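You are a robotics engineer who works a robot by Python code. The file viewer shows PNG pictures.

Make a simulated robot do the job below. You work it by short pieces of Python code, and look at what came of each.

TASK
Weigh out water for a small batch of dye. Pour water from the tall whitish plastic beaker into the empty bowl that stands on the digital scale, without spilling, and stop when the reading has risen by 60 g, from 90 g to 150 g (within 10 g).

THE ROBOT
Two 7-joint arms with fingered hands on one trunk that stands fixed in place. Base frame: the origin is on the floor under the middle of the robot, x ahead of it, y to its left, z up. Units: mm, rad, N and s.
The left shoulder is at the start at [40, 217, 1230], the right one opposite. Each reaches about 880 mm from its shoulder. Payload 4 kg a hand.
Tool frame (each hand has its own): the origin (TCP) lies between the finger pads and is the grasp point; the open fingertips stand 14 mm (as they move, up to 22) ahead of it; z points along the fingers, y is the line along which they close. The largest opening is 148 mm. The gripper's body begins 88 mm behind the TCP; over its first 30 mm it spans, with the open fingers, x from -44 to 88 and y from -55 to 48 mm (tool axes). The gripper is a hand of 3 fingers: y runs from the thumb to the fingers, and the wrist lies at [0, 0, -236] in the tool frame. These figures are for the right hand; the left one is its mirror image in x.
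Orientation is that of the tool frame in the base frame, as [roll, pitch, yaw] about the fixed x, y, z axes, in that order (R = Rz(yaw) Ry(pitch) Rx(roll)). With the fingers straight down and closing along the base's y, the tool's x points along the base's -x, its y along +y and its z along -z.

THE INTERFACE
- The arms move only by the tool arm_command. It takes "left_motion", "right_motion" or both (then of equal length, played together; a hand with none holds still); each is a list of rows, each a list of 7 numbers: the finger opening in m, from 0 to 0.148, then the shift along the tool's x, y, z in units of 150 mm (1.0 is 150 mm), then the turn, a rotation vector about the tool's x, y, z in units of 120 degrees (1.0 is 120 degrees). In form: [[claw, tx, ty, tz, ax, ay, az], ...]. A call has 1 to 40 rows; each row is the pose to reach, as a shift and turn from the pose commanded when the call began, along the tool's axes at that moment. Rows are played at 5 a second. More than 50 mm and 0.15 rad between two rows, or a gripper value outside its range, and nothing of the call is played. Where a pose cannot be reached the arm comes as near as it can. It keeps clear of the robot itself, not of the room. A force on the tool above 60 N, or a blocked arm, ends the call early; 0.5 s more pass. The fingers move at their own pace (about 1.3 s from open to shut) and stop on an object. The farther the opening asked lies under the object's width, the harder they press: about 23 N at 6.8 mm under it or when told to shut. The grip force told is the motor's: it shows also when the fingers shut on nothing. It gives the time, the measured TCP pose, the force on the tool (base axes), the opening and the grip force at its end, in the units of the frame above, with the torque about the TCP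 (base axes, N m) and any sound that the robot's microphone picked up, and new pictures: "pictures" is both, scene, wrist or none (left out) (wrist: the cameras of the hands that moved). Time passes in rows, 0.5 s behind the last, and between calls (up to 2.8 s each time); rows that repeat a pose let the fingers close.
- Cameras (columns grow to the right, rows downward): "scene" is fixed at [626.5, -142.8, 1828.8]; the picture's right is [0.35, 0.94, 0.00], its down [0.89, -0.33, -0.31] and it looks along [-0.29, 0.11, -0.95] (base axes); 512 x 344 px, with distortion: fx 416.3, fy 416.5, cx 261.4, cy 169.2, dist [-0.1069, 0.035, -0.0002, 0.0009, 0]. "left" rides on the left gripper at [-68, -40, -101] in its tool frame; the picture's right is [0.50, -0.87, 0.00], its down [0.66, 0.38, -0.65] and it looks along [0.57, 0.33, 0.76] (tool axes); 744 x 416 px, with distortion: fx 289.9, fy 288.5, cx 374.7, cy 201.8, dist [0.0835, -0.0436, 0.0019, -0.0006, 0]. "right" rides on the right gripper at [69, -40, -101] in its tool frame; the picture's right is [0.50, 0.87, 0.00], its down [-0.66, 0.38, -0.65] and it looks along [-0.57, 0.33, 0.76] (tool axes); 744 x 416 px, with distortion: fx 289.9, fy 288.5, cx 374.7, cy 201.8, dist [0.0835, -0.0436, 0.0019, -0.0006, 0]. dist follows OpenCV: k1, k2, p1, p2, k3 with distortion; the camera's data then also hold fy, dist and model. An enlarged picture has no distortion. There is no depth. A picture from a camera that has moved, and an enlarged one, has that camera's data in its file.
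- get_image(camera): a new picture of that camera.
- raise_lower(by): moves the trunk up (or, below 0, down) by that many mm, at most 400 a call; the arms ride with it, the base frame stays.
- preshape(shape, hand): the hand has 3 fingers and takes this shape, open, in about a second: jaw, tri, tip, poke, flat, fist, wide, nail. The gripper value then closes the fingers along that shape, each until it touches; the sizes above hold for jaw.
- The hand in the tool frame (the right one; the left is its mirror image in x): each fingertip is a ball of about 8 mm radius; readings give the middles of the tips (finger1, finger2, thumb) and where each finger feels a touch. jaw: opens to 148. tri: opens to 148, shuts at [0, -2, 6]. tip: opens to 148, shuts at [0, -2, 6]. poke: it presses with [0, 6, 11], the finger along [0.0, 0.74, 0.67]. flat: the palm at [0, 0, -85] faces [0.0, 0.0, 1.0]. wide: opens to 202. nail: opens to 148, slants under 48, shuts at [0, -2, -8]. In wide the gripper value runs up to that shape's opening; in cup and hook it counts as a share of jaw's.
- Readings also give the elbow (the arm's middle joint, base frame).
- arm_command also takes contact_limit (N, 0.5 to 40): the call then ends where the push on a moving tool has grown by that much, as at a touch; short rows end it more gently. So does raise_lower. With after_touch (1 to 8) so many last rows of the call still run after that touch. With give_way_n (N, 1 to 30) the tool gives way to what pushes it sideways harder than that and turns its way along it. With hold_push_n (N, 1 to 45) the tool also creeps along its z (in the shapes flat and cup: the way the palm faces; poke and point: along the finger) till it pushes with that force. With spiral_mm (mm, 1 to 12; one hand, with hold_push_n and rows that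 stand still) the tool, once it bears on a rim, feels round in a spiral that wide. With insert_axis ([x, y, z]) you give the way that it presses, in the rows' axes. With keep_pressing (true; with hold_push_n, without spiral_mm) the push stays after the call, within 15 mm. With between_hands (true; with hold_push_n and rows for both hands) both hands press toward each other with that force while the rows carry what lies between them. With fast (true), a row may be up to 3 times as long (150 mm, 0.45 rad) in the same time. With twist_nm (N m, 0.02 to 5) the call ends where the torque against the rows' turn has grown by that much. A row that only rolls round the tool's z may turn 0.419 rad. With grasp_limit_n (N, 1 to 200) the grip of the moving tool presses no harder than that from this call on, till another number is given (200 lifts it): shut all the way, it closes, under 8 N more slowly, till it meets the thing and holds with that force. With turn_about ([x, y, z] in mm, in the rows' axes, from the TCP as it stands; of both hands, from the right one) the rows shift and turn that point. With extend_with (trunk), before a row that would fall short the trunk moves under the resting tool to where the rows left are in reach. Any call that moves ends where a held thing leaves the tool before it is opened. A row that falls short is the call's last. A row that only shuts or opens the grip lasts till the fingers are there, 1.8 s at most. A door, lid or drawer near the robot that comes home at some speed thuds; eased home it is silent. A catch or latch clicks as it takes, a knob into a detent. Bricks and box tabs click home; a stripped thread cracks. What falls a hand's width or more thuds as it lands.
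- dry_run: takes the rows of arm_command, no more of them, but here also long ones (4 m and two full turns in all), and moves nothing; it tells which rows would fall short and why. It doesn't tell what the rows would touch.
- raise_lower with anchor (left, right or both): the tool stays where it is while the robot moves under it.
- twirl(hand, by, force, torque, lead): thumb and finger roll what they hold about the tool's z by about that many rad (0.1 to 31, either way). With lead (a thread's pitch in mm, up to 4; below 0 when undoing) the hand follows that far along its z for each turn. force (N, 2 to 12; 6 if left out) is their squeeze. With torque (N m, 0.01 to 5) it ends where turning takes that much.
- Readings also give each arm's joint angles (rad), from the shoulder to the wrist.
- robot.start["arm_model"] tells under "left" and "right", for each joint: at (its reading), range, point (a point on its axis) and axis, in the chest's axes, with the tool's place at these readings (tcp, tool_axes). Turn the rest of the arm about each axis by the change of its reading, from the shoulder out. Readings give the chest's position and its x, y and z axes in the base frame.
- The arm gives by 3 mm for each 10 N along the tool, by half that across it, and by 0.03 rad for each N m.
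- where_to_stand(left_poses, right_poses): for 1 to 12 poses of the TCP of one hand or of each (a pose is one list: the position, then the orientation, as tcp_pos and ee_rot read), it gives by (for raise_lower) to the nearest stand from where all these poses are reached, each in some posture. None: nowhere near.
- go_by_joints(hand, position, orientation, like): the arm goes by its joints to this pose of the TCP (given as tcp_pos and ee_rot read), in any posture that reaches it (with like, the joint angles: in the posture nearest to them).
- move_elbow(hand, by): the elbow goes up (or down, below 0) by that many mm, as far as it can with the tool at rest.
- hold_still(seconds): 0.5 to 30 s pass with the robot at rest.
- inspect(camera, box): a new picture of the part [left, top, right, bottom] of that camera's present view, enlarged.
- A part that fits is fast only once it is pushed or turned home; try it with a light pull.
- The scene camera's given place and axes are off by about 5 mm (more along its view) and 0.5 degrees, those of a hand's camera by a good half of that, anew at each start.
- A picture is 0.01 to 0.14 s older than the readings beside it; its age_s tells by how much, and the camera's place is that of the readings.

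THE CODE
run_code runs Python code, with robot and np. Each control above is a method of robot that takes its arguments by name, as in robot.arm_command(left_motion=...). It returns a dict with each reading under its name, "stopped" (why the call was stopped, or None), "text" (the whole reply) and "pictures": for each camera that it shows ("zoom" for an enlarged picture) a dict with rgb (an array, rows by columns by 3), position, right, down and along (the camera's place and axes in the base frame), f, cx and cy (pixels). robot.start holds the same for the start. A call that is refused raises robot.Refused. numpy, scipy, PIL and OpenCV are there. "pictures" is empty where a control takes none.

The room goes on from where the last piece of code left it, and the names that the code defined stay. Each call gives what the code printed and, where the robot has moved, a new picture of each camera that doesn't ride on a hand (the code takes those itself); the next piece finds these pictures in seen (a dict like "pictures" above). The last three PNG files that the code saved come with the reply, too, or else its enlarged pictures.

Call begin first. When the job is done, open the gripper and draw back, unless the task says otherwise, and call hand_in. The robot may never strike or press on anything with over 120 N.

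Request:
begin()

```text
The code runs in /workdir/runs/start0.
t: 0.0
left_tcp_pos: [440.5, 102.6, 1226.9]
left_ee_rot: [-3.141, -0.002, 3.14]
left_force: [0.0, 0.1, 0.1]
left_wrist_torque: [0.0, 0.01, 0.01]
left_gripper_width: 147.9
left_finger_force: 0.0
left_shape: jaw
left_fingertips: [[-71.5, 41.4, 5.9], [71.4, 39.7, 5.9], [-0.7, -82.1, 6.6]]
left_joint angles: [2.056, 0.469, -1.497, 1.705, -1.899, 2.243, -1.07]
left_elbow: [337.5, 354.9, 1391.9]
right_tcp_pos: [319.4, -211.9, 1231.6]
right_ee_rot: [3.14, 0.0, -3.141]
right_force: [0.5, 0.4, 0.1]
right_wrist_torque: [0.03, -0.03, -0.03]
right_gripper_width: 147.8
right_finger_force: 0.0
right_shape: jaw
right_fingertips: [[70.8, 40.6, 6.4], [-70.6, 41.8, 5.2], [0.2, -82.4, 6.3]]
right_joint angles: [1.983, 0.808, -1.161, 2.159, -1.92, 2.545, 2.098]
right_elbow: [286.2, -462.2, 1348.4]
trunk travel left (down, up): [-400.0, 106.0]
chest position: [5.2, -0.1, 1229.6]
chest axes: [[1.0, -0.0002, -0.0042], [0.0002, 1.0, 0.0006], [0.0042, -0.0006, 1.0]]
at 0 s; pictures: scene
```

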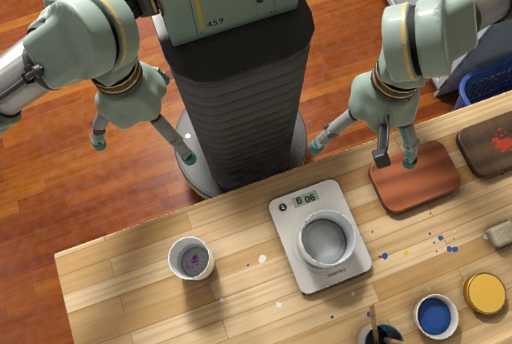

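```python
from PIL import Image
import cv2, json
print({k:(v if k not in('pictures','text') else None) for k,v in robot.start.items()})
def save(p,name,s=1):
    im=Image.fromarray(p['rgb'])
    if s!=1: im=im.resize((int(im.width*s),int(im.height*s)),Image.LANCZOS)
    im.save(name)
r=robot.inspect(camera='scene',box=[140,160,400,335]); save(r['pictures']['zoom'],'a.png')
print({k:v for k,v in r['pictures']['zoom'].items() if k!='rgb'})
r=robot.get_image(camera='right'); save(r['pictures']['right'],'b.png'); R0=r['pictures']['right']
print({k:v for k,v in R0.items() if k!='rgb'})
r=robot.get_image(camera='left'); save(r['pictures']['left'],'c.png'); L0=r['pictures']['left']
S0=robot.start['pictures']['scene']
```

```text
{'stopped': None, 'text': None, 't': 0.0, 'left_tcp_pos': [440.5, 102.6, 1226.9], 'left_ee_rot': [-3.141, -0.002, 3.14], 'left_force': [0.0, 0.1, 0.1], 'left_wrist_torque': [0.0, 0.01, 0.01], 'left_gripper_width': 147.9, 'left_finger_force': 0.0, 'left_shape': 'jaw', 'left_fingertips': [[-71.5, 41.4, 5.9], [71.4, 39.7, 5.9], [-0.7, -82.1, 6.6]], 'left_joint angles': [2.056, 0.469, -1.497, 1.705, -1.899, 2.243, -1.07], 'left_elbow': [337.5, 354.9, 1391.9], 'right_tcp_pos': [319.4, -211.9, 1231.6], 'right_ee_rot': [3.14, 0.0, -3.141], 'right_force': [0.5, 0.4, 0.1], 'right_wrist_torque': [0.03, -0.03, -0.03], 'right_gripper_width': 147.8, 'right_finger_force': 0.0, 'right_shape': 'jaw', 'right_fingertips': [[70.8, 40.6, 6.4], [-70.6, 41.8, 5.2], [0.2, -82.4, 6.3]], 'right_joint angles': [1.983, 0.808, -1.161, 2.159, -1.92, 2.545, 2.098], 'right_elbow': [286.2, -462.2, 1348.4], 'trunk travel left (down, up)': [-400.0, 106.0], 'chest position': [5.2, -0.1, 1229.6], 'chest axes': [[1.0, -0.0002, -0.0042], [0.0002, 1.0, 0.0006], [0.0042, -0.0006, 1.0]], 'pictures':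 None, 'arm_model': {'left': {'at': [2.05652, 0.46984, -1.49732, 1.70554, -1.89857, 2.24257, -1.06901], 'range': [[-1.15192, 2.96706], [-0.40143, 2.56563], [-2.56563, 2.56563], [0.03491, 2.51327], [-2.86234, 2.86234], [-2.86234, 2.86234], [-3.00197, 3.00197]], 'point': [[34.9, 147.1, 0.9], [34.9, 217.3, 0.8], [121.1, 266.9, 46.8], [333.2, 356.0, 162.3], [380.8, 282.2, 195.4], [428.9, 104.3, 236.8], [429.3, 104.2, 181.8]], 'axis': [[0.0, -1.0, 0.0006], [-0.4705, 0.0005, 0.8824], [-0.7868, -0.453, -0.4193], [0.4986, -0.066, -0.8643], [-0.2549, 0.9418, -0.219], [0.4127, 0.7596, 0.5026], [-0.0072, 0.0007, 1.0]], 'slides': [False, False, False, False, False, False, False], 'tcp': [430.6, 104.1, 1.1], 'tool_axes': [[-1.0, -0.0002, -0.0072], [-0.0002, 1.0, -0.0007], [0.0072, -0.0007, -1.0]]}, 'right': {'at': [1.98182, 0.80791, -1.16117, 2.15984, -1.91969, 2.54486, 2.09823], 'range': [[-1.15192, 2.96706], [-0.40143, 2.56563], [-2.56563, 2.56563], [0.03491, 2.51327], [-2.86234, 2.86234], [-2.86234, 2.86234], [-3.00197, 3.00197]], 'point': [[34.9, -145.7, 1.1], [34.9, -215.8, 1.1], [104.2, -295.0, 31.7], [279.2, -460.7, 122.0], [304.2, -385.6, 172.5], [307.9, -210.2, 242.3], [308.3, -210.2, 187.3]], 'axis': [[0.0, -1.0, 0.0006], [0.4034, -0.0005, -0.915], [0.6323, -0.7227, 0.2792], [-0.6334, -0.2748, 0.7234], [0.0196, 0.9288, 0.37], [-0.4322, 0.7482, -0.5034], [0.007, -0.0003, -1.0]], 'slides': [False, False, False, False, False, False, False], 'tcp': [309.6, -210.2, 6.7], 'tool_axes': [[-1.0, 0.0001, -0.007], [0.0001, 1.0, -0.0003], [0.007, -0.0003, -1.0]]}}}
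{'position': array([ 626.5, -142.8, 1828.8]), 'right': array([0.3498, 0.9368, 0.    ]), 'down': array([ 0.8917, -0.3329, -0.3065]), 'along': array([-0.2871,  0.1072, -0.9519]), 'f': 798.2, 'cx': 238.9, 'cy': 18.2, 'age_s': 0.123}
{'position': array([ 251.6, -250.8, 1334.8]), 'right': array([-5.004e-01,  8.658e-01,  4.000e-04]), 'down': array([0.6561, 0.3788, 0.6527]), 'along': array([ 0.565 ,  0.3269, -0.7576]), 'f': 289.9, 'cx': 374.7, 'cy': 201.8, 'fy': 288.5, 'dist': array([ 0.0835, -0.0436,  0.0019, -0.0006,  0.    ]), 'model': 'radial', 'age_s': 0.129}
at 0 s; pictures: a.png, b.png, c.png
```

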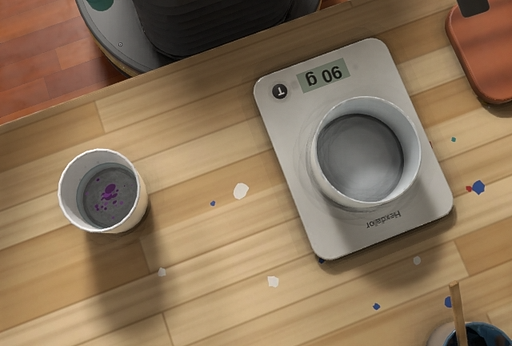

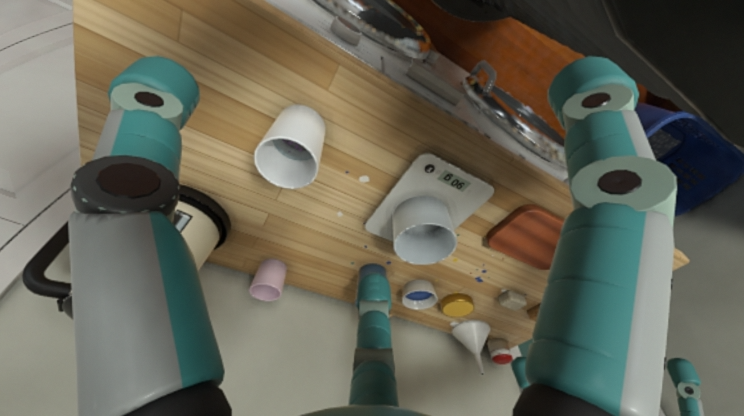

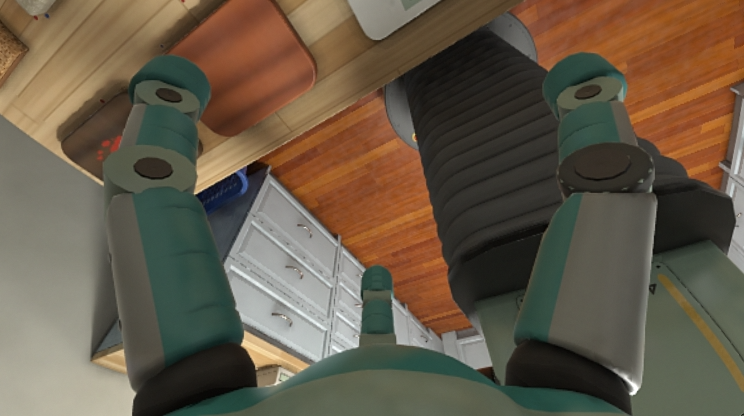

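```python
def zoom(cam,box,name,s=1):
    r=robot.inspect(camera=cam,box=box); p=r['pictures']['zoom']; save(p,name,s)
    print(name,p['rgb'].shape,{k:v for k,v in p.items() if k!='rgb'})
    return p
Zb_s=zoom('scene',[155,225,245,295],'a.png',2)
Zb_r=zoom('right',[230,90,350,200],'b.png',2)
Zw_r=zoom('right',[350,140,510,280],'c.png',2)
```

```text
a.png (346, 512, 3) {'position': array([ 626.5, -142.8, 1828.8]), 'right': array([0.3498, 0.9368, 0.    ]), 'down': array([ 0.8917, -0.3329, -0.3065]), 'along': array([-0.2871,  0.1072, -0.9519]), 'f': 1998.0, 'cx': 555.3, 'cy': -268.3, 'age_s': 0.123}
b.png (417, 744, 3) {'position': array([ 251.6, -250.8, 1334.8]), 'right': array([-5.004e-01,  8.658e-01,  4.000e-04]), 'down': array([0.6561, 0.3788, 0.6527]), 'along': array([ 0.565 ,  0.3269, -0.7576]), 'f': 1104.1, 'cx': 689.0, 'cy': 423.5, 'age_s': 0.129}
c.png (417, 744, 3) {'position': array([ 251.6, -250.8, 1334.8]), 'right': array([-5.004e-01,  8.658e-01,  4.000e-04]), 'down': array([0.6561, 0.3788, 0.6527]), 'along': array([ 0.565 ,  0.3269, -0.7576]), 'f': 864.0, 'cx': 209.9, 'cy': 184.5, 'age_s': 0.129}
at 0 s; pictures: a.png, b.png, c.png
```

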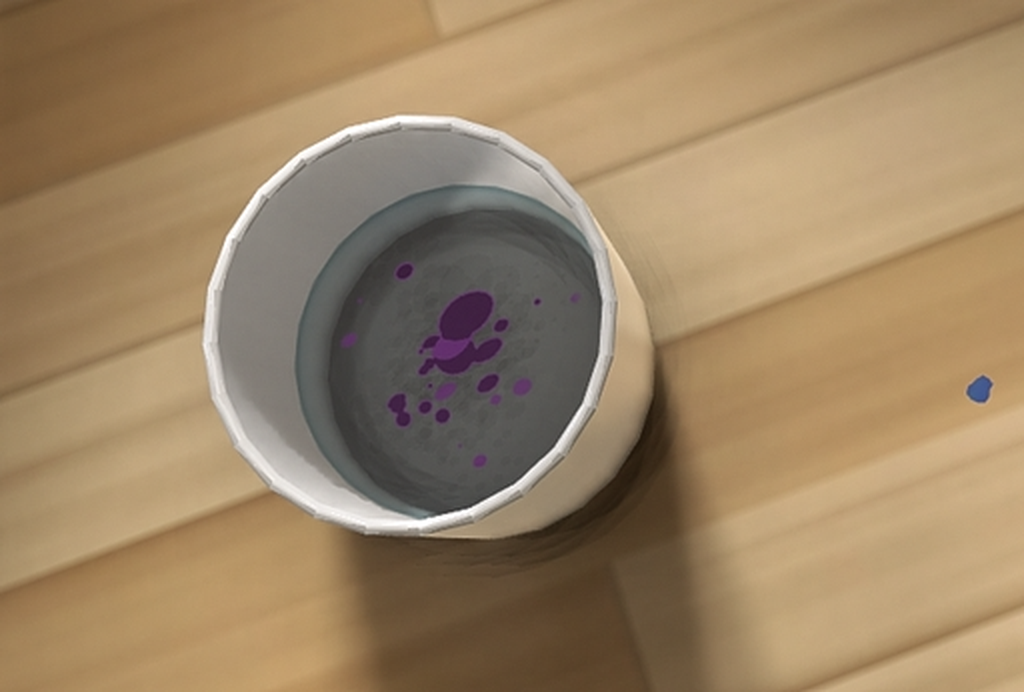

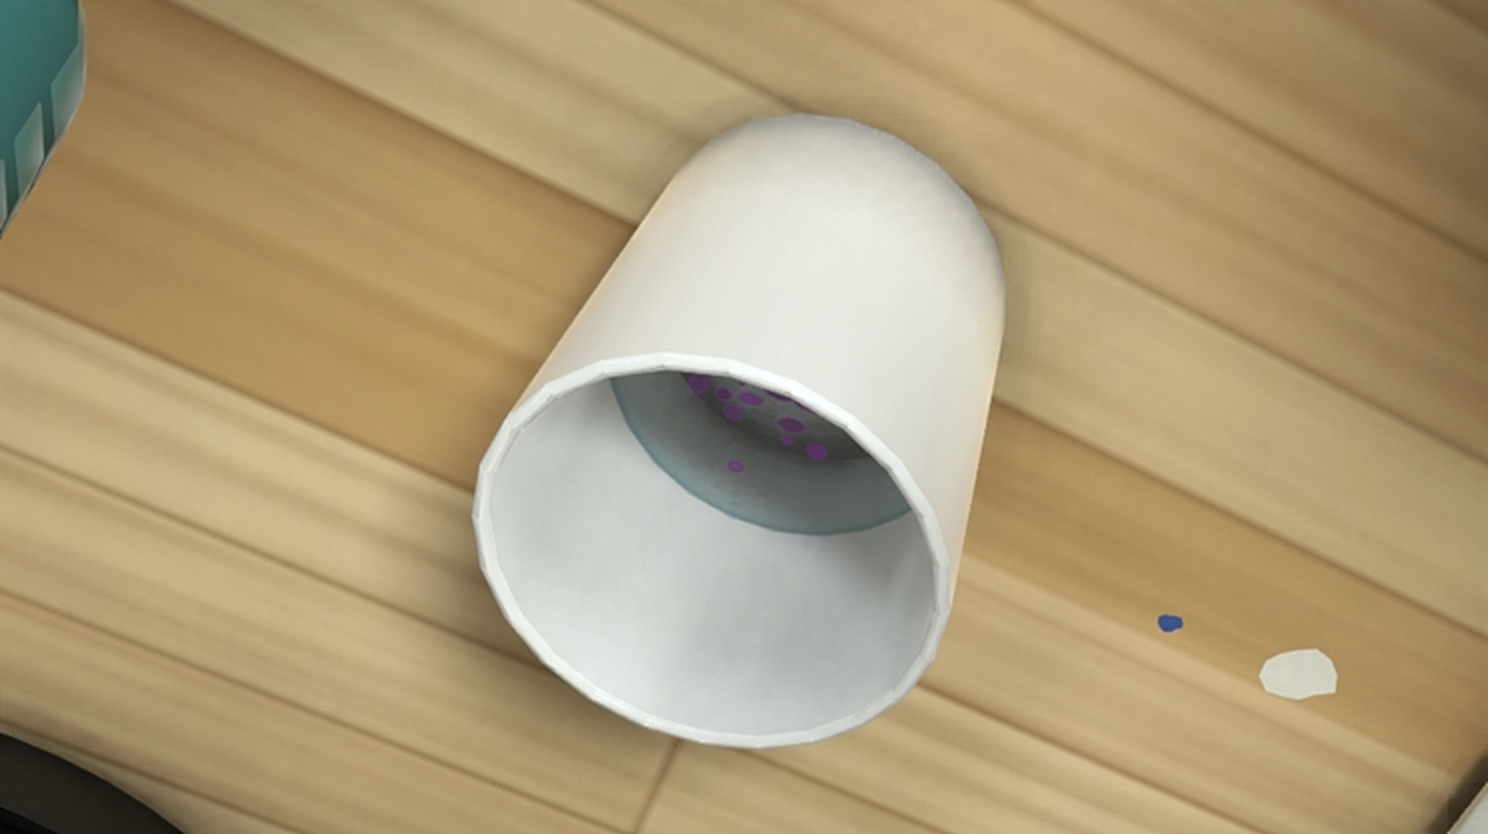

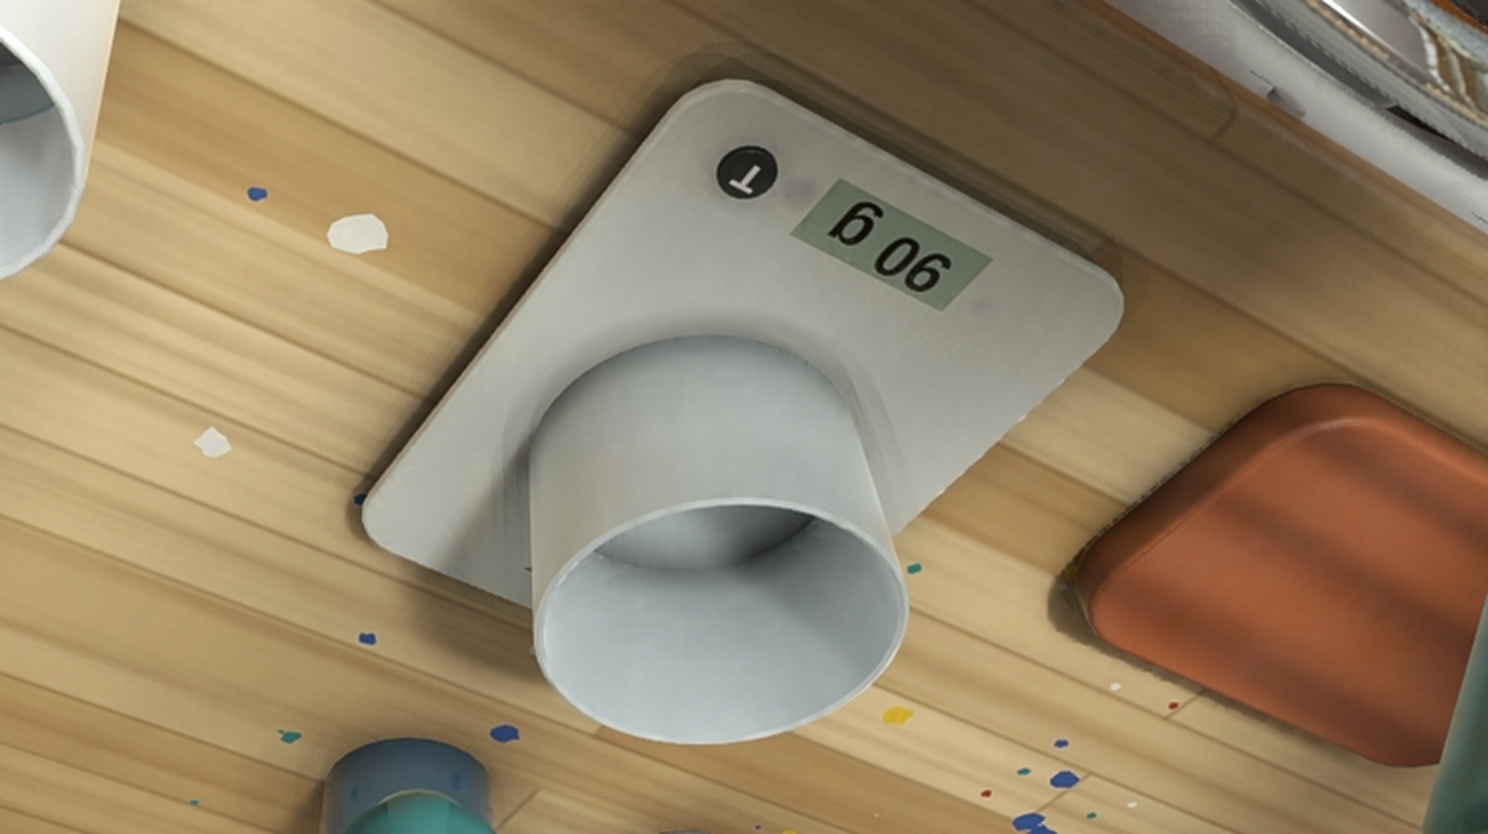

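```python
Zw_s=zoom('scene',[260,175,385,300],'a.png',2)
def ray(p,u,v):
    if 'dist' in p and p.get('dist') is not None:
        K=np.array([[p['f'],0,p['cx']],[0,p.get('fy',p['f']),p['cy']],[0,0,1]])
        x,y=cv2.undistortPoints(np.array([[[u,v]]],float),K,np.array(p['dist'],float))[0,0]
    else: x,y=(u-p['cx'])/p['f'],(v-p['cy'])/p['f']
    d=np.array(p['along'])+x*np.array(p['right'])+y*np.array(p['down'])
    return np.array(p['position'],float),d/np.linalg.norm(d)
def tri(*obs):
    A=np.zeros((3,3));b=np.zeros(3);rs=[]
    for p,u,v in obs:
        o,d=ray(p,u,v);M=np.eye(3)-np.outer(d,d);A+=M;b+=M@o;rs.append((o,M))
    X=np.linalg.solve(A,b)
    return X.round(1),[round(float(np.linalg.norm(M@(X-o))),1) for o,M in rs]
def onz(p,u,v,z):
    o,d=ray(p,u,v);return o+d*(z-o[2])/d[2]
def proj(p,X):
    X=np.atleast_2d(X)-np.array(p['position']);c=np.c_[X@p['right'],X@p['down'],X@p['along']]
    if p.get('dist') is not None:
        K=np.array([[p['f'],0,p['cx']],[0,p.get('fy',p['f']),p['cy']],[0,0,1]])
        return cv2.projectPoints(c,np.zeros(3),np.zeros(3),K,np.array(p['dist'],float))[0][:,0]
    return np.c_[p['f']*c[:,0]/c[:,2]+p['cx'],p['f']*c[:,1]/c[:,2]+p['cy']]
print(tri((Zb_s,980/2,389/2),(Zb_r,1170/2,623/2)))
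def circ(p,pts,z):
    P=np.array([onz(p,u/2,v/2,z)[:2] for u,v in pts])
    s=np.linalg.lstsq(np.c_[2*P,np.ones(len(P))],(P**2).sum(1),rcond=None)[0]
    r=np.sqrt(s[2]+s[0]**2+s[1]**2)
    return s[:2].round(1),round(r,1),np.std(np.linalg.norm(P-s[:2],axis=1)).round(2)
bs=[(204,335),(228,235),(298,152),(400,115),(505,133),(583,200),(617,300),(598,405),(527,492),(425,535),(315,518),(237,440)]
br=[(473,515),(510,412),(600,361),(668,352),(800,384),(900,462),(950,580),(936,660),(870,722),(755,748),(650,728),(530,650)]
for z in range(940,1040,10): print(z,circ(Zb_s,bs,z),circ(Zb_r,br,z))
```

```text
a.png (346, 512, 3) {'position': array([ 626.5, -142.8, 1828.8]), 'right': array([0.3498, 0.9368, 0.    ]), 'down': array([ 0.8917, -0.3329, -0.3065]), 'along': array([-0.2871,  0.1072, -0.9519]), 'f': 1128.9, 'cx': 87.2, 'cy': -15.9, 'age_s': 0.123}
(array([ 542.2, -142. ,  896.5]), [1.3, 1.3])
940 (array([ 489.4, -254.8]), np.float64(45.2), np.float64(0.34)) (array([ 547.9, -242.2]), np.float64(49.8), np.float64(0.23))
950 (array([ 491. , -253.6]), np.float64(44.7), np.float64(0.34)) (array([ 540.4, -242.4]), np.float64(48.6), np.float64(0.23))
960 (array([ 492.5, -252.3]), np.float64(44.2), np.float64(0.33)) (array([ 532.9, -242.6]), np.float64(47.3), np.float64(0.22))
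970 (array([ 494.1, -251. ]), np.float64(43.7), np.float64(0.33)) (array([ 525.3, -242.8]), np.float64(46.1), np.float64(0.21))
980 (array([ 495.6, -249.8]), np.float64(43.1), np.float64(0.32)) (array([ 517.8, -243. ]), np.float64(44.8), np.float64(0.21))
990 (array([ 497.2, -248.5]), np.float64(42.6), np.float64(0.32)) (array([ 510.3, -243.3]), np.float64(43.5), np.float64(0.2))
1000 (array([ 498.7, -247.3]), np.float64(42.1), np.float64(0.32)) (array([ 502.8, -243.5]), np.float64(42.3), np.float64(0.2))
1010 (array([ 500.2, -246. ]), np.float64(41.6), np.float64(0.31)) (array([ 495.3, -243.7]), np.float64(41.0), np.float64(0.19))
1020 (array([ 501.8, -244.7]), np.float64(41.1), np.float64(0.31)) (array([ 487.8, -243.9]), np.float64(39.7), np.float64(0.18))
1030 (array([ 503.3, -243.5]), np.float64(40.6), np.float64(0.3)) (array([ 480.3, -244.1]), np.float64(38.5), np.float64(0.18))
at 0 s; pictures: a.png
```

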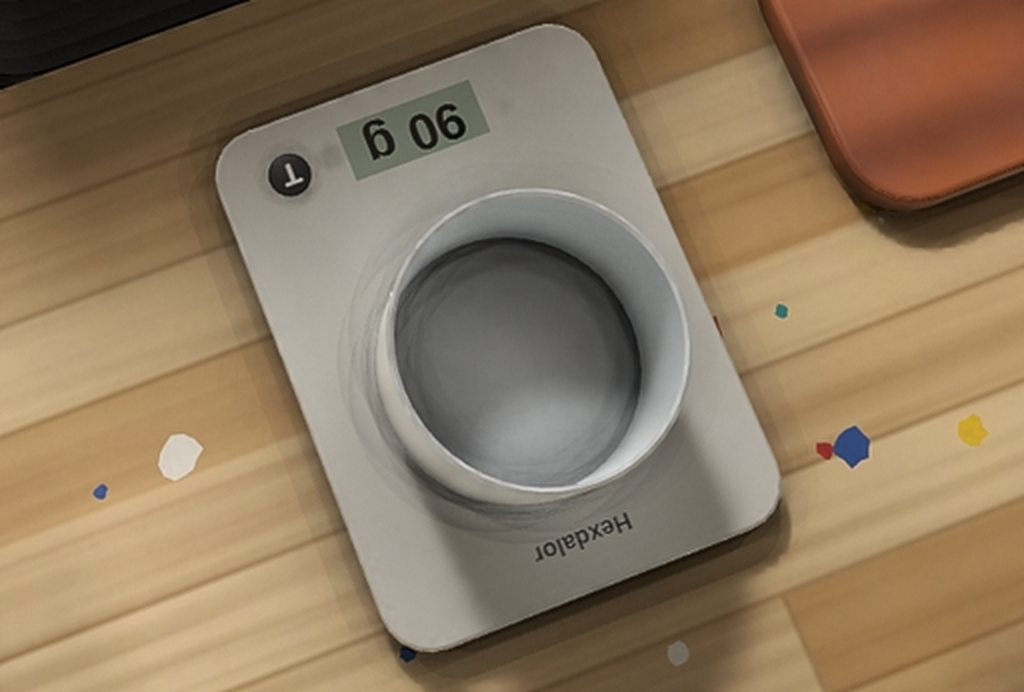

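```python
for a,b in [((100,492),(257,193)),((180,456),(358,233)),((781,311),(914,568)),((972,430),(897,716)),((290,175),(747,172)),((336,127),(840,179)),((470,80),(993,259)),((490,131),(943,311)),((357,180),(790,234))]:
    print(tri((Zw_s,a[0]/2,a[1]/2),(Zw_r,b[0]/2,b[1]/2)))
ws=[(386,335),(410,255),(470,202),(530,188),(610,210),(670,270),(690,350),(668,425),(610,478),(545,492),(470,473),(410,415)]
wr=[(534,640),(560,565),(640,512),(740,497),(830,514),(890,560),(909,605),(880,675),(800,727),(710,744),(620,730),(560,692)]
for z in range(960,1040,10): print(z,circ(Zw_s,ws,z),circ(Zw_r,wr,z))
# beaker base
bb=[(700,153),(750,121),(805,113),(870,125),(935,163),(985,220),(1003,280)]
for z in (890,895,900,905): print('base',z,circ(Zb_r,bb,z))
# water surface
w1=[(297,360),(315,280),(370,217),(440,188),(500,187),(560,212),(310,430),(345,482),(390,510)]
w2=[(611,380),(630,430),(680,482),(750,522),(820,535),(870,528),(908,513)]
for z in range(910,970,10): print('water',z,circ(Zb_s,w1,z),circ(Zb_r,w2,z))
f1=[(329,370),(345,300),(400,237),(470,209),(540,220),(585,250),(345,440),(390,492)]
for z in range(890,920,5): print('floor',z,circ(Zb_s,f1,z))
```

```text
(array([ 542.4, -142.2,  896.1]), [1.5, 1.5])
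(array([ 540.3, -107.3,  895.6]), [1.1, 1.1])
(array([572. , 146.1, 895.7]), [0.9, 0.9])
(array([643.3, 198.2, 895.8]), [0.9, 0.9])
(array([451.3, -25.9, 915.4]), [0.8, 0.8])
(array([ 4.393e+02, -9.000e-01,  9.160e+02]), [0.5, 0.5])
(array([439.8,  59.3, 914.3]), [0.4, 0.4])
(array([462.8,  58.8, 915. ]), [0.8, 0.8])
(array([ 4.629e+02, -8.000e-01,  9.151e+02]), [0.7, 0.7])
960 (array([552.8,  33.9]), np.float64(58.2), np.float64(0.18)) (array([579.5,  52.6]), np.float64(61.3), np.float64(0.74))
970 (array([553.7,  31.9]), np.float64(57.5), np.float64(0.18)) (array([570.8,  44.5]), np.float64(59.7), np.float64(0.72))
980 (array([554.5,  29.8]), np.float64(56.9), np.float64(0.18)) (array([562. ,  36.4]), np.float64(58.0), np.float64(0.7))
990 (array([555.4,  27.8]), np.float64(56.2), np.float64(0.18)) (array([553.3,  28.3]), np.float64(56.4), np.float64(0.68))
1000 (array([556.2,  25.8]), np.float64(55.5), np.float64(0.18)) (array([544.5,  20.2]), np.float64(54.8), np.float64(0.66))
1010 (array([557.1,  23.7]), np.float64(54.9), np.float64(0.17)) (array([535.8,  12.1]), np.float64(53.1), np.float64(0.64))
1020 (array([557.9,  21.7]), np.float64(54.2), np.float64(0.17)) (array([527.,   4.]), np.float64(51.5), np.float64(0.62))
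1030 (array([558.8,  19.7]), np.float64(53.5), np.float64(0.17)) (array([518.3,  -4.1]), np.float64(49.8), np.float64(0.6))
base 890 (array([ 501.3, -243.2]), np.float64(36.9), np.float64(0.18))
base 895 (array([ 498.5, -243.3]), np.float64(36.5), np.float64(0.18))
base 900 (array([ 495.7, -243.4]), np.float64(36.1), np.float64(0.17))
base 905 (array([ 492.8, -243.4]), np.float64(35.7), np.float64(0.17))
water 910 (array([ 495.4, -249.8]), np.float64(37.5), np.float64(0.17)) (array([ 516.7, -242.7]), np.float64(39.0), np.float64(0.21))
water 920 (array([ 496.8, -248.7]), np.float64(37.1), np.float64(0.17)) (array([ 510.4, -242.9]), np.float64(38.1), np.float64(0.21))
water 930 (array([ 498.2, -247.5]), np.float64(36.7), np.float64(0.17)) (array([ 504.2, -243.1]), np.float64(37.2), np.float64(0.2))
water 940 (array([ 499.6, -246.3]), np.float64(36.3), np.float64(0.16)) (array([ 498. , -243.3]), np.float64(36.3), np.float64(0.2))
water 950 (array([ 501.1, -245.2]), np.float64(35.8), np.float64(0.16)) (array([ 491.7, -243.5]), np.float64(35.4), np.float64(0.19))
water 960 (array([ 502.5, -244. ]), np.float64(35.4), np.float64(0.16)) (array([ 485.5, -243.7]), np.float64(34.4), np.float64(0.19))
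floor 890 (array([ 495.9, -249.2]), np.float64(34.6), np.float64(0.16))
floor 895 (array([ 496.6, -248.6]), np.float64(34.4), np.float64(0.15))
floor 900 (array([ 497.3, -248. ]), np.float64(34.3), np.float64(0.15))
floor 905 (array([ 498. , -247.5]), np.float64(34.1), np.float64(0.15))
floor 910 (array([ 498.7, -246.9]), np.float64(33.9), np.float64(0.15))
floor 915 (array([ 499.4, -246.3]), np.float64(33.7), np.float64(0.15))
at 0 s; pictures: none, as the robot has not moved
```

```python
from scipy.spatial.transform import Rotation as Rot
def RR(e): return Rot.from_euler('xyz',e).as_matrix()
def EE(R): return Rot.from_matrix(R).as_euler('xyz')
def Rx(d): return Rot.from_euler('x',d,degrees=True).as_matrix()
def Ry(d): return Rot.from_euler('y',d,degrees=True).as_matrix()
def Rz(d): return Rot.from_euler('z',d,degrees=True).as_matrix()
cmd={h:[np.array(robot.start[h+'_tcp_pos'],float),RR(robot.start[h+'_ee_rot']),0.148] for h in('left','right')}
def rows_for(h,poses,claw=None):
    p0,R0_,c=cmd[h]; out=[]
    for i,(p,R) in enumerate(poses):
        cl=c if claw is None else (claw[i] if hasattr(claw,'__len__') else claw)
        out.append([float(cl)]+list(map(float,R0_.T@(np.array(p)-p0)/150))+list(map(float,Rot.from_matrix(R0_.T@R).as_rotvec()/np.radians(120))))
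    return out
def line(h,p,R=None,vmax=35,wmax=0.12,n=None):
    p0,R0_,_=cmd[h]; p=np.array(p,float); R=R0_ if R is None else R
    rv=Rot.from_matrix(R0_.T@R).as_rotvec()
    if n is None: n=max(2,int(np.ceil(1.5*max(np.linalg.norm(p-p0)/vmax,np.linalg.norm(rv)/wmax))))
    ss=[(3*t*t-2*t**3) for t in np.arange(1,n+1)/n]
    return [(p0+s*(p-p0),R0_@Rot.from_rotvec(s*rv).as_matrix()) for s in ss]
def show(r,h):
    print('t',r['t'],'stopped',r['stopped'],{k[len(h)+1:]:v for k,v in r.items() if k.startswith(h+'_')})
def play(h,poses,claw=None,quiet=False,**kw):
    global last
    for i in range(0,len(poses),40):
        ch=poses[i:i+40]; rows=rows_for(h,ch,claw)
        r=robot.arm_command(**{h+'_motion':rows},**kw); last=r
        if r['stopped']:
            print(r['text']); cmd[h]=[np.array(r[h+'_tcp_pos'],float),RR(r[h+'_ee_rot']),rows[-1][0]]; return r
        cmd[h]=[np.array(ch[-1][0],float),ch[-1][1],rows[-1][0]]
    if not quiet: show(r,h)
    return r
DOWN=RR([np.pi,0,np.pi])
for nm,uv,z in [('pink',(272,268),896),('kettle base',(205,215),896),('brushcup',(373,272),896),('bluecup',(420,290),896),('funnel',(470,330),896)]:
    print(nm,onz(R0,*uv,z).round())
G=Rz(180)@DOWN
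print(G.round(2))
poses=[[499,-245,1100,*EE(G)],[499,-245,970,*EE(G)],[555,60,1100,*EE(G)],[555,60,1060,*EE(Rx(60)@G)],[555,70,1040,*EE(Rx(80)@G)]]
print(robot.where_to_stand(right_poses=[list(map(float,p)) for p in poses])['text'])
for sg in (1,-1):
    path=[(np.array([319+30*i,-212-5.5*i,1231-15*i]),Rz(sg*30*i)@DOWN) for i in range(1,7)]
    path+= [(np.array([499,-245,970]),G),(np.array([499,-245,1100]),G),(np.array([555,60,1100]),G),(np.array([555,60,1080]),Rx(30)@G),(np.array([555,60,1060]),Rx(60)@G),(np.array([555,70,1040]),Rx(82)@G)]
    print(sg,robot.dry_run(right_motion=rows_for('right',path))['text'])
```

```text
pink [ 890. -172.  896.]
kettle base [ 781. -342.  896.]
brushcup [783.  52. 896.]
bluecup [789. 200. 896.]
funnel [889. 462. 896.]
[[ 1. -0. -0.]
 [-0. -1. -0.]
 [ 0.  0. -1.]]
by: 100.0
1 right hand would fall short: row 9, 10 (row 9: the arm would meet the other arm; short by 59.0 mm and 0.0 rad; another posture of the arm reaches the last pose; with extend_with the robot looks for a place from which the rows are in reach)
right fingertips at the last pose, as now bent (base frame): [[625.0, 71.0, 1000.0], [483.0, 71.0, 1000.0], [554.0, 88.0, 1121.0]]
-1 right hand would fall short: row 3, 4, 5, 6, 9, 10 (row 3: joint 6, 7 at its end (1 is at the shoulder); short by 9.0 mm and 0.157 rad; another posture of the arm reaches the last pose; with extend_with the robot looks for a place from which the rows are in reach)
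right fingertips at the last pose, as now bent (base frame): [[625.0, 71.0, 1000.0], [483.0, 71.0, 1000.0], [554.0, 88.0, 1121.0]]
at 0 s; pictures: scene
```

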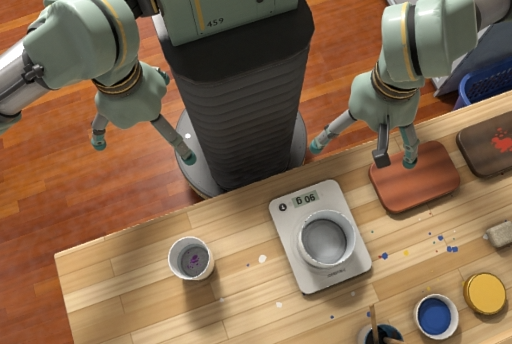

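```python
for tgt,yaw in [((400,300,1150),150),((400,300,1150),-210),((380,280,1120),150)]:
    p0=cmd['left'][0]
    path=[(p0+(np.array(tgt)-p0)*i/7,Rz(yaw*i/7)@DOWN) for i in range(1,8)]
    print(tgt,yaw,robot.dry_run(left_motion=rows_for('left',path))['text'])
```

```text
(400, 300, 1150) 150 every row is in reach
left fingertips at the last pose, as now bent (base frame): [[317.0, 301.0, 1144.0], [440.0, 230.0, 1144.0], [440.0, 372.0, 1144.0]]
(400, 300, 1150) -210 left hand would fall short: row 4, 5, 6, 7 (row 4: joint 7 at its end (1 is at the shoulder); short by 9.0 mm and 0.175 rad; another posture of the arm reaches the last pose; with extend_with the robot looks for a place from which the rows are in reach)
left fingertips at the last pose, as now bent (base frame): [[317.0, 301.0, 1144.0], [440.0, 230.0, 1144.0], [440.0, 372.0, 1144.0]]
(380, 280, 1120) 150 every row is in reach
left fingertips at the last pose, as now bent (base frame): [[297.0, 281.0, 1114.0], [420.0, 210.0, 1114.0], [420.0, 352.0, 1114.0]]
at 0 s; pictures: scene
```

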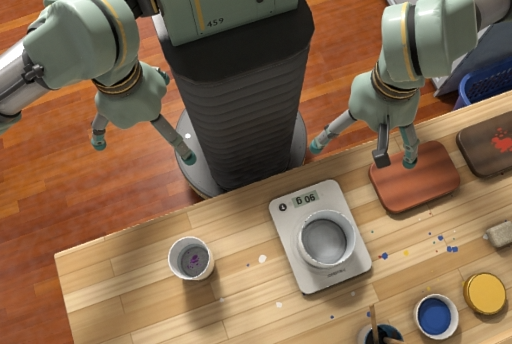

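```python
r=play('left',line('left',(380,290,1120),Rz(150)@DOWN))
def pic(cam,name,s=1):
    p=robot.get_image(camera=cam)['pictures'][cam]; save(p,name,s); return p
L1=pic('left','a.png')
```

```text
t 7.8 stopped None {'tcp_pos': [378.8, 290.3, 1118.3], 'ee_rot': [3.14, -0.003, -0.52], 'force': [0.0, -1.0, 0.4], 'wrist_torque': [-0.02, 0.01, -0.03], 'gripper_width': 147.9, 'finger_force': 0.0, 'shape': 'jaw', 'fingertips': [[-71.5, 41.4, 5.9], [71.4, 39.7, 5.9], [-0.7, -82.1, 6.6]], 'joint angles': [1.642, 1.045, -1.194, 2.162, -2.239, 2.454, 1.274], 'elbow': [247.5, 519.2, 1255.5]}
at 8 s; pictures: scene, a.png
```

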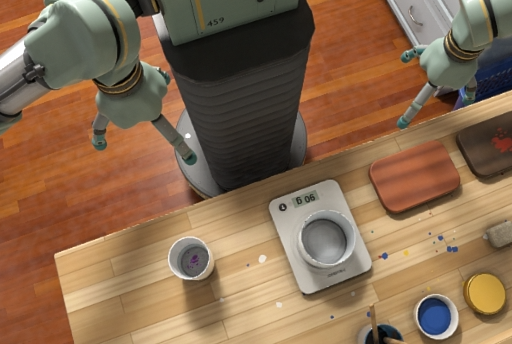

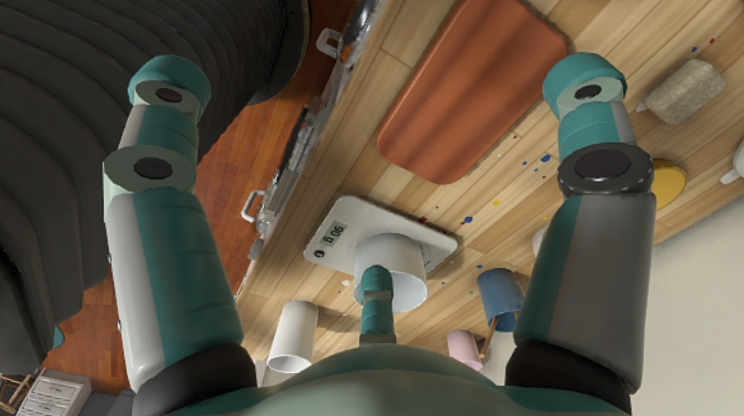

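```python
p0=cmd['right'][0]; tgt=np.array([499,-245,1110.])
n=38; ss=[(3*t*t-2*t**3) for t in np.arange(1,n+1)/n]
Rs=cmd['right'][1]
path=[(p0+(tgt-p0)*s,Rz(180*s)@DOWN) for s in ss]
print(robot.dry_run(right_motion=rows_for('right',path))['text'])
r=play('right',path)
R1=pic('right','a.png')
```

```text
every row is in reach
right fingertips at the last pose, as now bent (base frame): [[569.0, -285.0, 1105.0], [427.0, -285.0, 1106.0], [498.0, -162.0, 1105.0]]
t 16.7 stopped None {'tcp_pos': [500.0, -242.3, 1110.5], 'ee_rot': [3.136, 0.002, -0.003], 'force': [-0.5, -1.0, 0.1], 'wrist_torque': [0.01, 0.0, -0.03], 'gripper_width': 147.8, 'finger_force': 0.0, 'shape': 'jaw', 'fingertips': [[70.8, 40.6, 6.4], [-70.6, 41.8, 5.2], [0.2, -82.4, 6.3]], 'joint angles': [1.967, 0.763, -1.785, 1.717, -1.92, 1.948, -1.274], 'elbow': [305.0, -445.3, 1334.0]}
at 17 s; pictures: scene, a.png
```

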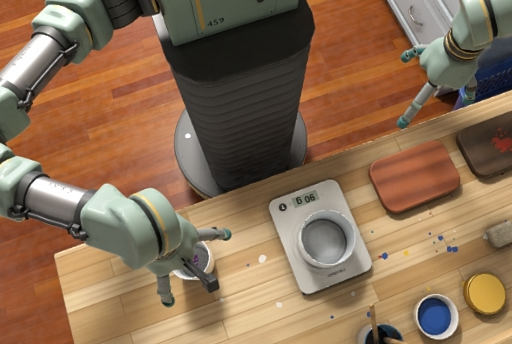

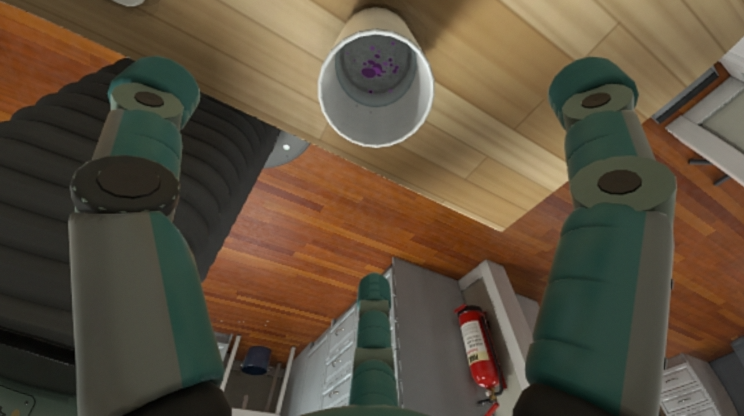

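```python
Z2=zoom('right',[290,0,460,160],'a.png',2)
Z3=zoom('left',[255,285,335,385],'b.png',2)
path=[(np.array([499,-245,970]),G),(np.array([499,-245,1110]),G),(np.array([555,60,1110]),G),(np.array([555,60,1080]),Rx(30)@G),(np.array([555,60,1060]),Rx(60)@G),(np.array([555,70,1040]),Rx(85)@G)]
print(robot.dry_run(right_motion=rows_for('right',path))['text'])
```

```text
a.png (417, 744, 3) {'position': array([ 567.3, -203.4, 1212.8]), 'right': array([ 0.4965, -0.8681,  0.0027]), 'down': array([-0.6545, -0.3723,  0.658 ]), 'along': array([-0.5701, -0.3286, -0.753 ]), 'f': 774.3, 'cx': 370.9, 'cy': 528.2, 'age_s': 0.11}
b.png (417, 744, 3) {'position': array([ 336.9,  359.5, 1221.8]), 'right': array([0.8635, 0.5043, 0.0012]), 'down': array([ 0.3804, -0.6529,  0.6549]), 'along': array([ 0.3312, -0.5651, -0.7557]), 'f': 1248.9, 'cx': 707.8, 'cy': -353.1, 'age_s': 0.103}
every row is in reach
right fingertips at the last pose, as now bent (base frame): [[625.0, 73.0, 1000.0], [483.0, 73.0, 1000.0], [554.0, 84.0, 1122.0]]
at 17 s; pictures: scene, a.png, b.png
```

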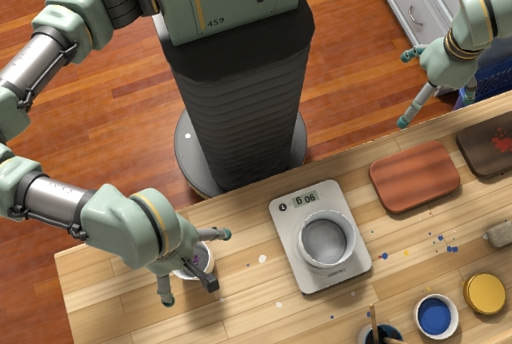

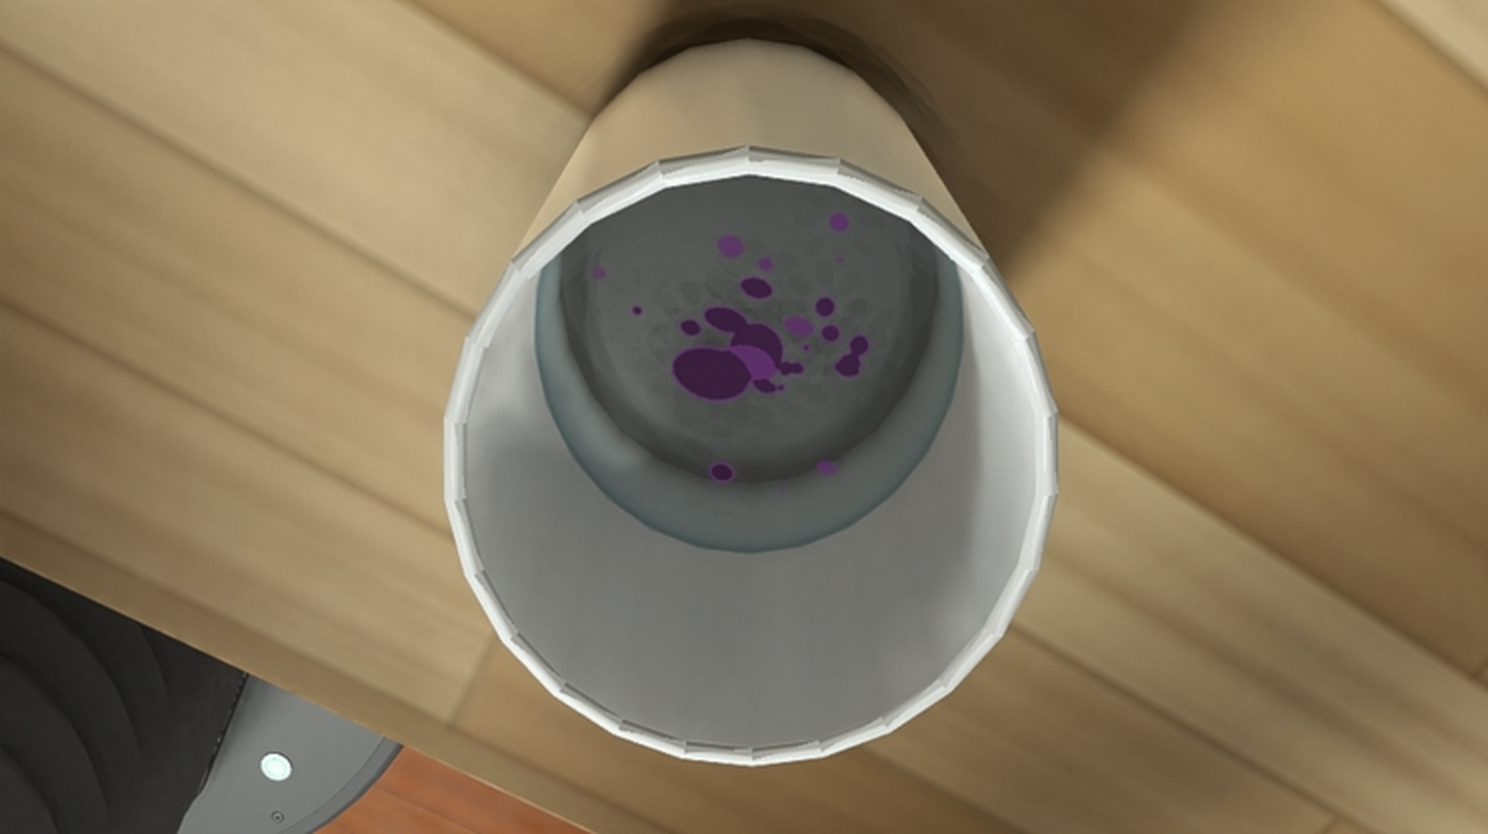

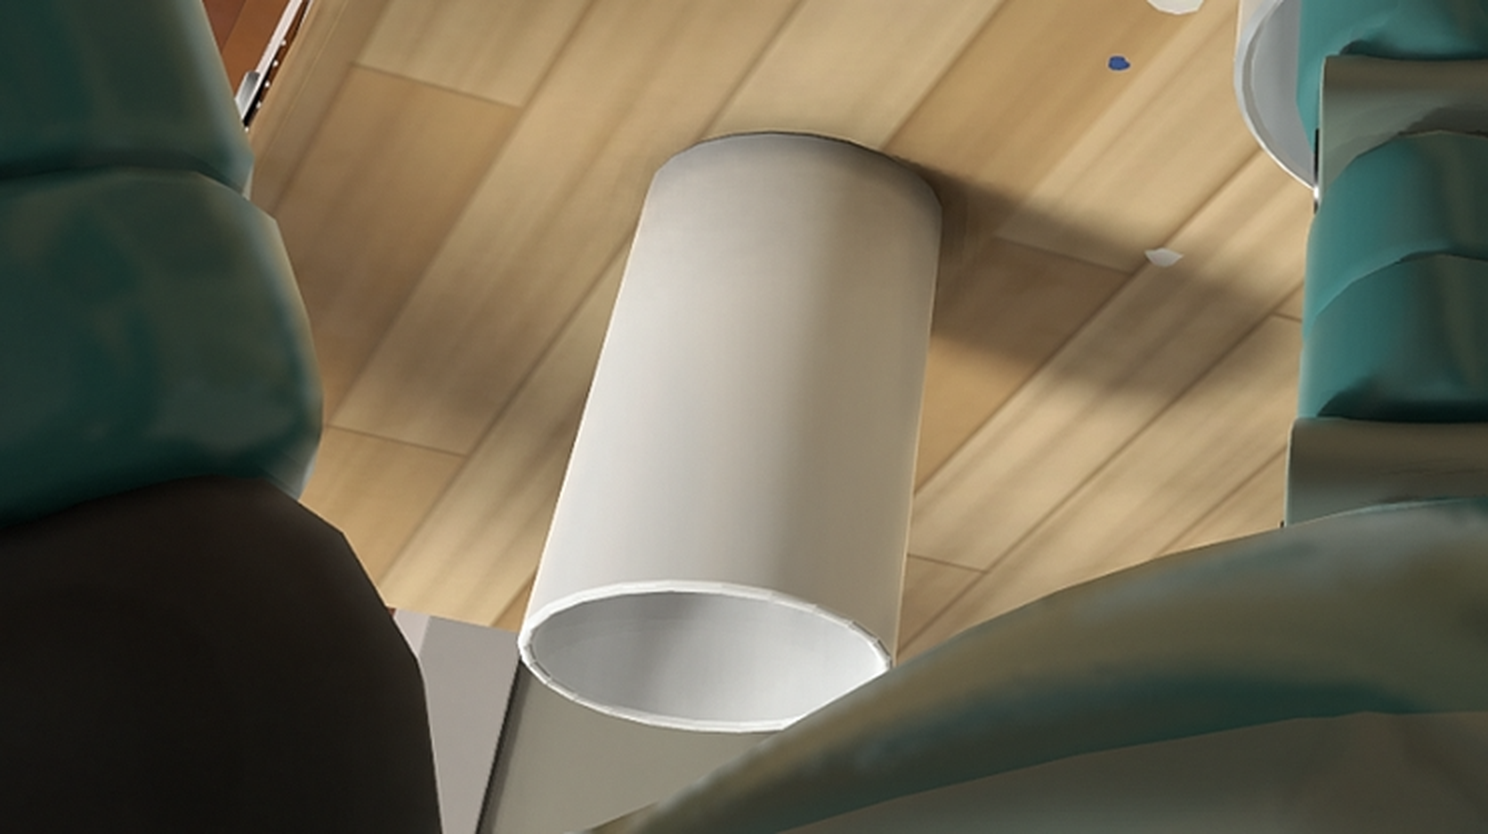

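```python
b2=[(748,146),(840,158),(922,196),(989,256),(1034,333),(1057,412),(1057,493),(1038,570),(1001,637),(950,692),(888,733),(822,757),(750,765),(684,757),(618,733),(557,693),(505,640),(466,573),(444,497),(444,417),(465,337),(511,261),(577,199),(658,159)]
b3=[(519,642),(545,608),(610,586),(690,580),(780,592),(850,620),(889,660),(730,731),(640,722),(560,692)]
for z in range(995,1016,3): print(z,circ(Z2,b2,z),circ(Zb_r,br,z),circ(Z3,b3,z),circ(Zb_s,bs,z))
w3=[(537,300),(540,380),(580,470),(650,527),(750,552),(850,527),(920,463),(955,385),(963,310)]
for z in range(930,950,4): print('water',z,circ(Z2,w3,z),circ(Zb_r,w2,z))
```

```text
995 (array([ 494.9, -247.1]), np.float64(43.5), np.float64(0.17)) (array([ 506.6, -243.4]), np.float64(42.9), np.float64(0.2)) (array([ 504.7, -247.6]), np.float64(42.6), np.float64(0.79)) (array([ 497.9, -247.9]), np.float64(42.4), np.float64(0.32))
998 (array([ 495.9, -246.5]), np.float64(42.9), np.float64(0.17)) (array([ 504.3, -243.4]), np.float64(42.5), np.float64(0.2)) (array([ 502.5, -239.6]), np.float64(42.1), np.float64(0.78)) (array([ 498.4, -247.5]), np.float64(42.2), np.float64(0.32))
1001 (array([ 496.9, -245.9]), np.float64(42.3), np.float64(0.17)) (array([ 502.1, -243.5]), np.float64(42.1), np.float64(0.2)) (array([ 500.3, -231.6]), np.float64(41.5), np.float64(0.77)) (array([ 498.9, -247.1]), np.float64(42.1), np.float64(0.32))
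1004 (array([ 497.9, -245.3]), np.float64(41.7), np.float64(0.17)) (array([ 499.8, -243.6]), np.float64(41.8), np.float64(0.19)) (array([ 498. , -223.5]), np.float64(40.9), np.float64(0.76)) (array([ 499.3, -246.7]), np.float64(41.9), np.float64(0.31))
1007 (array([ 498.9, -244.7]), np.float64(41.1), np.float64(0.16)) (array([ 497.6, -243.6]), np.float64(41.4), np.float64(0.19)) (array([ 495.8, -215.5]), np.float64(40.4), np.float64(0.75)) (array([ 499.8, -246.4]), np.float64(41.8), np.float64(0.31))
1010 (array([ 499.9, -244.1]), np.float64(40.5), np.float64(0.16)) (array([ 495.3, -243.7]), np.float64(41.0), np.float64(0.19)) (array([ 493.6, -207.5]), np.float64(39.8), np.float64(0.74)) (array([ 500.2, -246. ]), np.float64(41.6), np.float64(0.31))
1013 (array([ 500.9, -243.5]), np.float64(39.9), np.float64(0.16)) (array([ 493.1, -243.8]), np.float64(40.6), np.float64(0.19)) (array([ 491.4, -199.4]), np.float64(39.2), np.float64(0.73)) (array([ 500.7, -245.6]), np.float64(41.5), np.float64(0.31))
water 930 (array([ 495.4, -246.8]), np.float64(37.0), np.float64(0.18)) (array([ 504.2, -243.1]), np.float64(37.2), np.float64(0.2))
water 934 (array([ 496.4, -246.2]), np.float64(36.5), np.float64(0.18)) (array([ 501.7, -243.2]), np.float64(36.8), np.float64(0.2))
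water 938 (array([ 497.5, -245.6]), np.float64(35.9), np.float64(0.18)) (array([ 499.2, -243.3]), np.float64(36.5), np.float64(0.2))
water 942 (array([ 498.5, -245. ]), np.float64(35.4), np.float64(0.18)) (array([ 496.7, -243.3]), np.float64(36.1), np.float64(0.2))
water 946 (array([ 499.5, -244.4]), np.float64(34.9), np.float64(0.17)) (array([ 494.2, -243.4]), np.float64(35.7), np.float64(0.19))
at 17 s; pictures: none, as the robot has not moved
```

```python
r=play('right',[(cmd['right'][0],cmd['right'][1])]*4,claw=0.082)
R2=pic('right','a.png')
Z4=zoom('scene',[120,200,250,320],'b.png',2)
L2=pic('left','c.png')
```

```text
t 19.5 stopped None {'tcp_pos': [499.6, -242.3, 1110.8], 'ee_rot': [3.136, 0.002, -0.003], 'force': [-0.6, 0.8, -0.1], 'mean force': [-0.1, -0.05, 0.08], 'wrist_torque': [0.0, 0.01, -0.02], 'gripper_width': 81.8, 'finger_force': 0.1, 'shape': 'jaw', 'fingertips': [[41.6, 23.4, 5.9], [-41.4, 23.8, 5.4], [0.1, -48.9, 5.7]], 'joint angles': [1.969, 0.763, -1.785, 1.719, -1.92, 1.948, -1.274], 'elbow': [305.3, -448.1, 1332.7]}
b.png (346, 512, 3) {'position': array([ 626.5, -142.8, 1828.8]), 'right': array([0.3498, 0.9368, 0.    ]), 'down': array([ 0.8917, -0.3329, -0.3065]), 'along': array([-0.2871,  0.1072, -0.9519]), 'f': 1160.5, 'cx': 474.4, 'cy': -85.9, 'age_s': 0.111}
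at 20 s; pictures: scene, a.png, b.png, c.png
```

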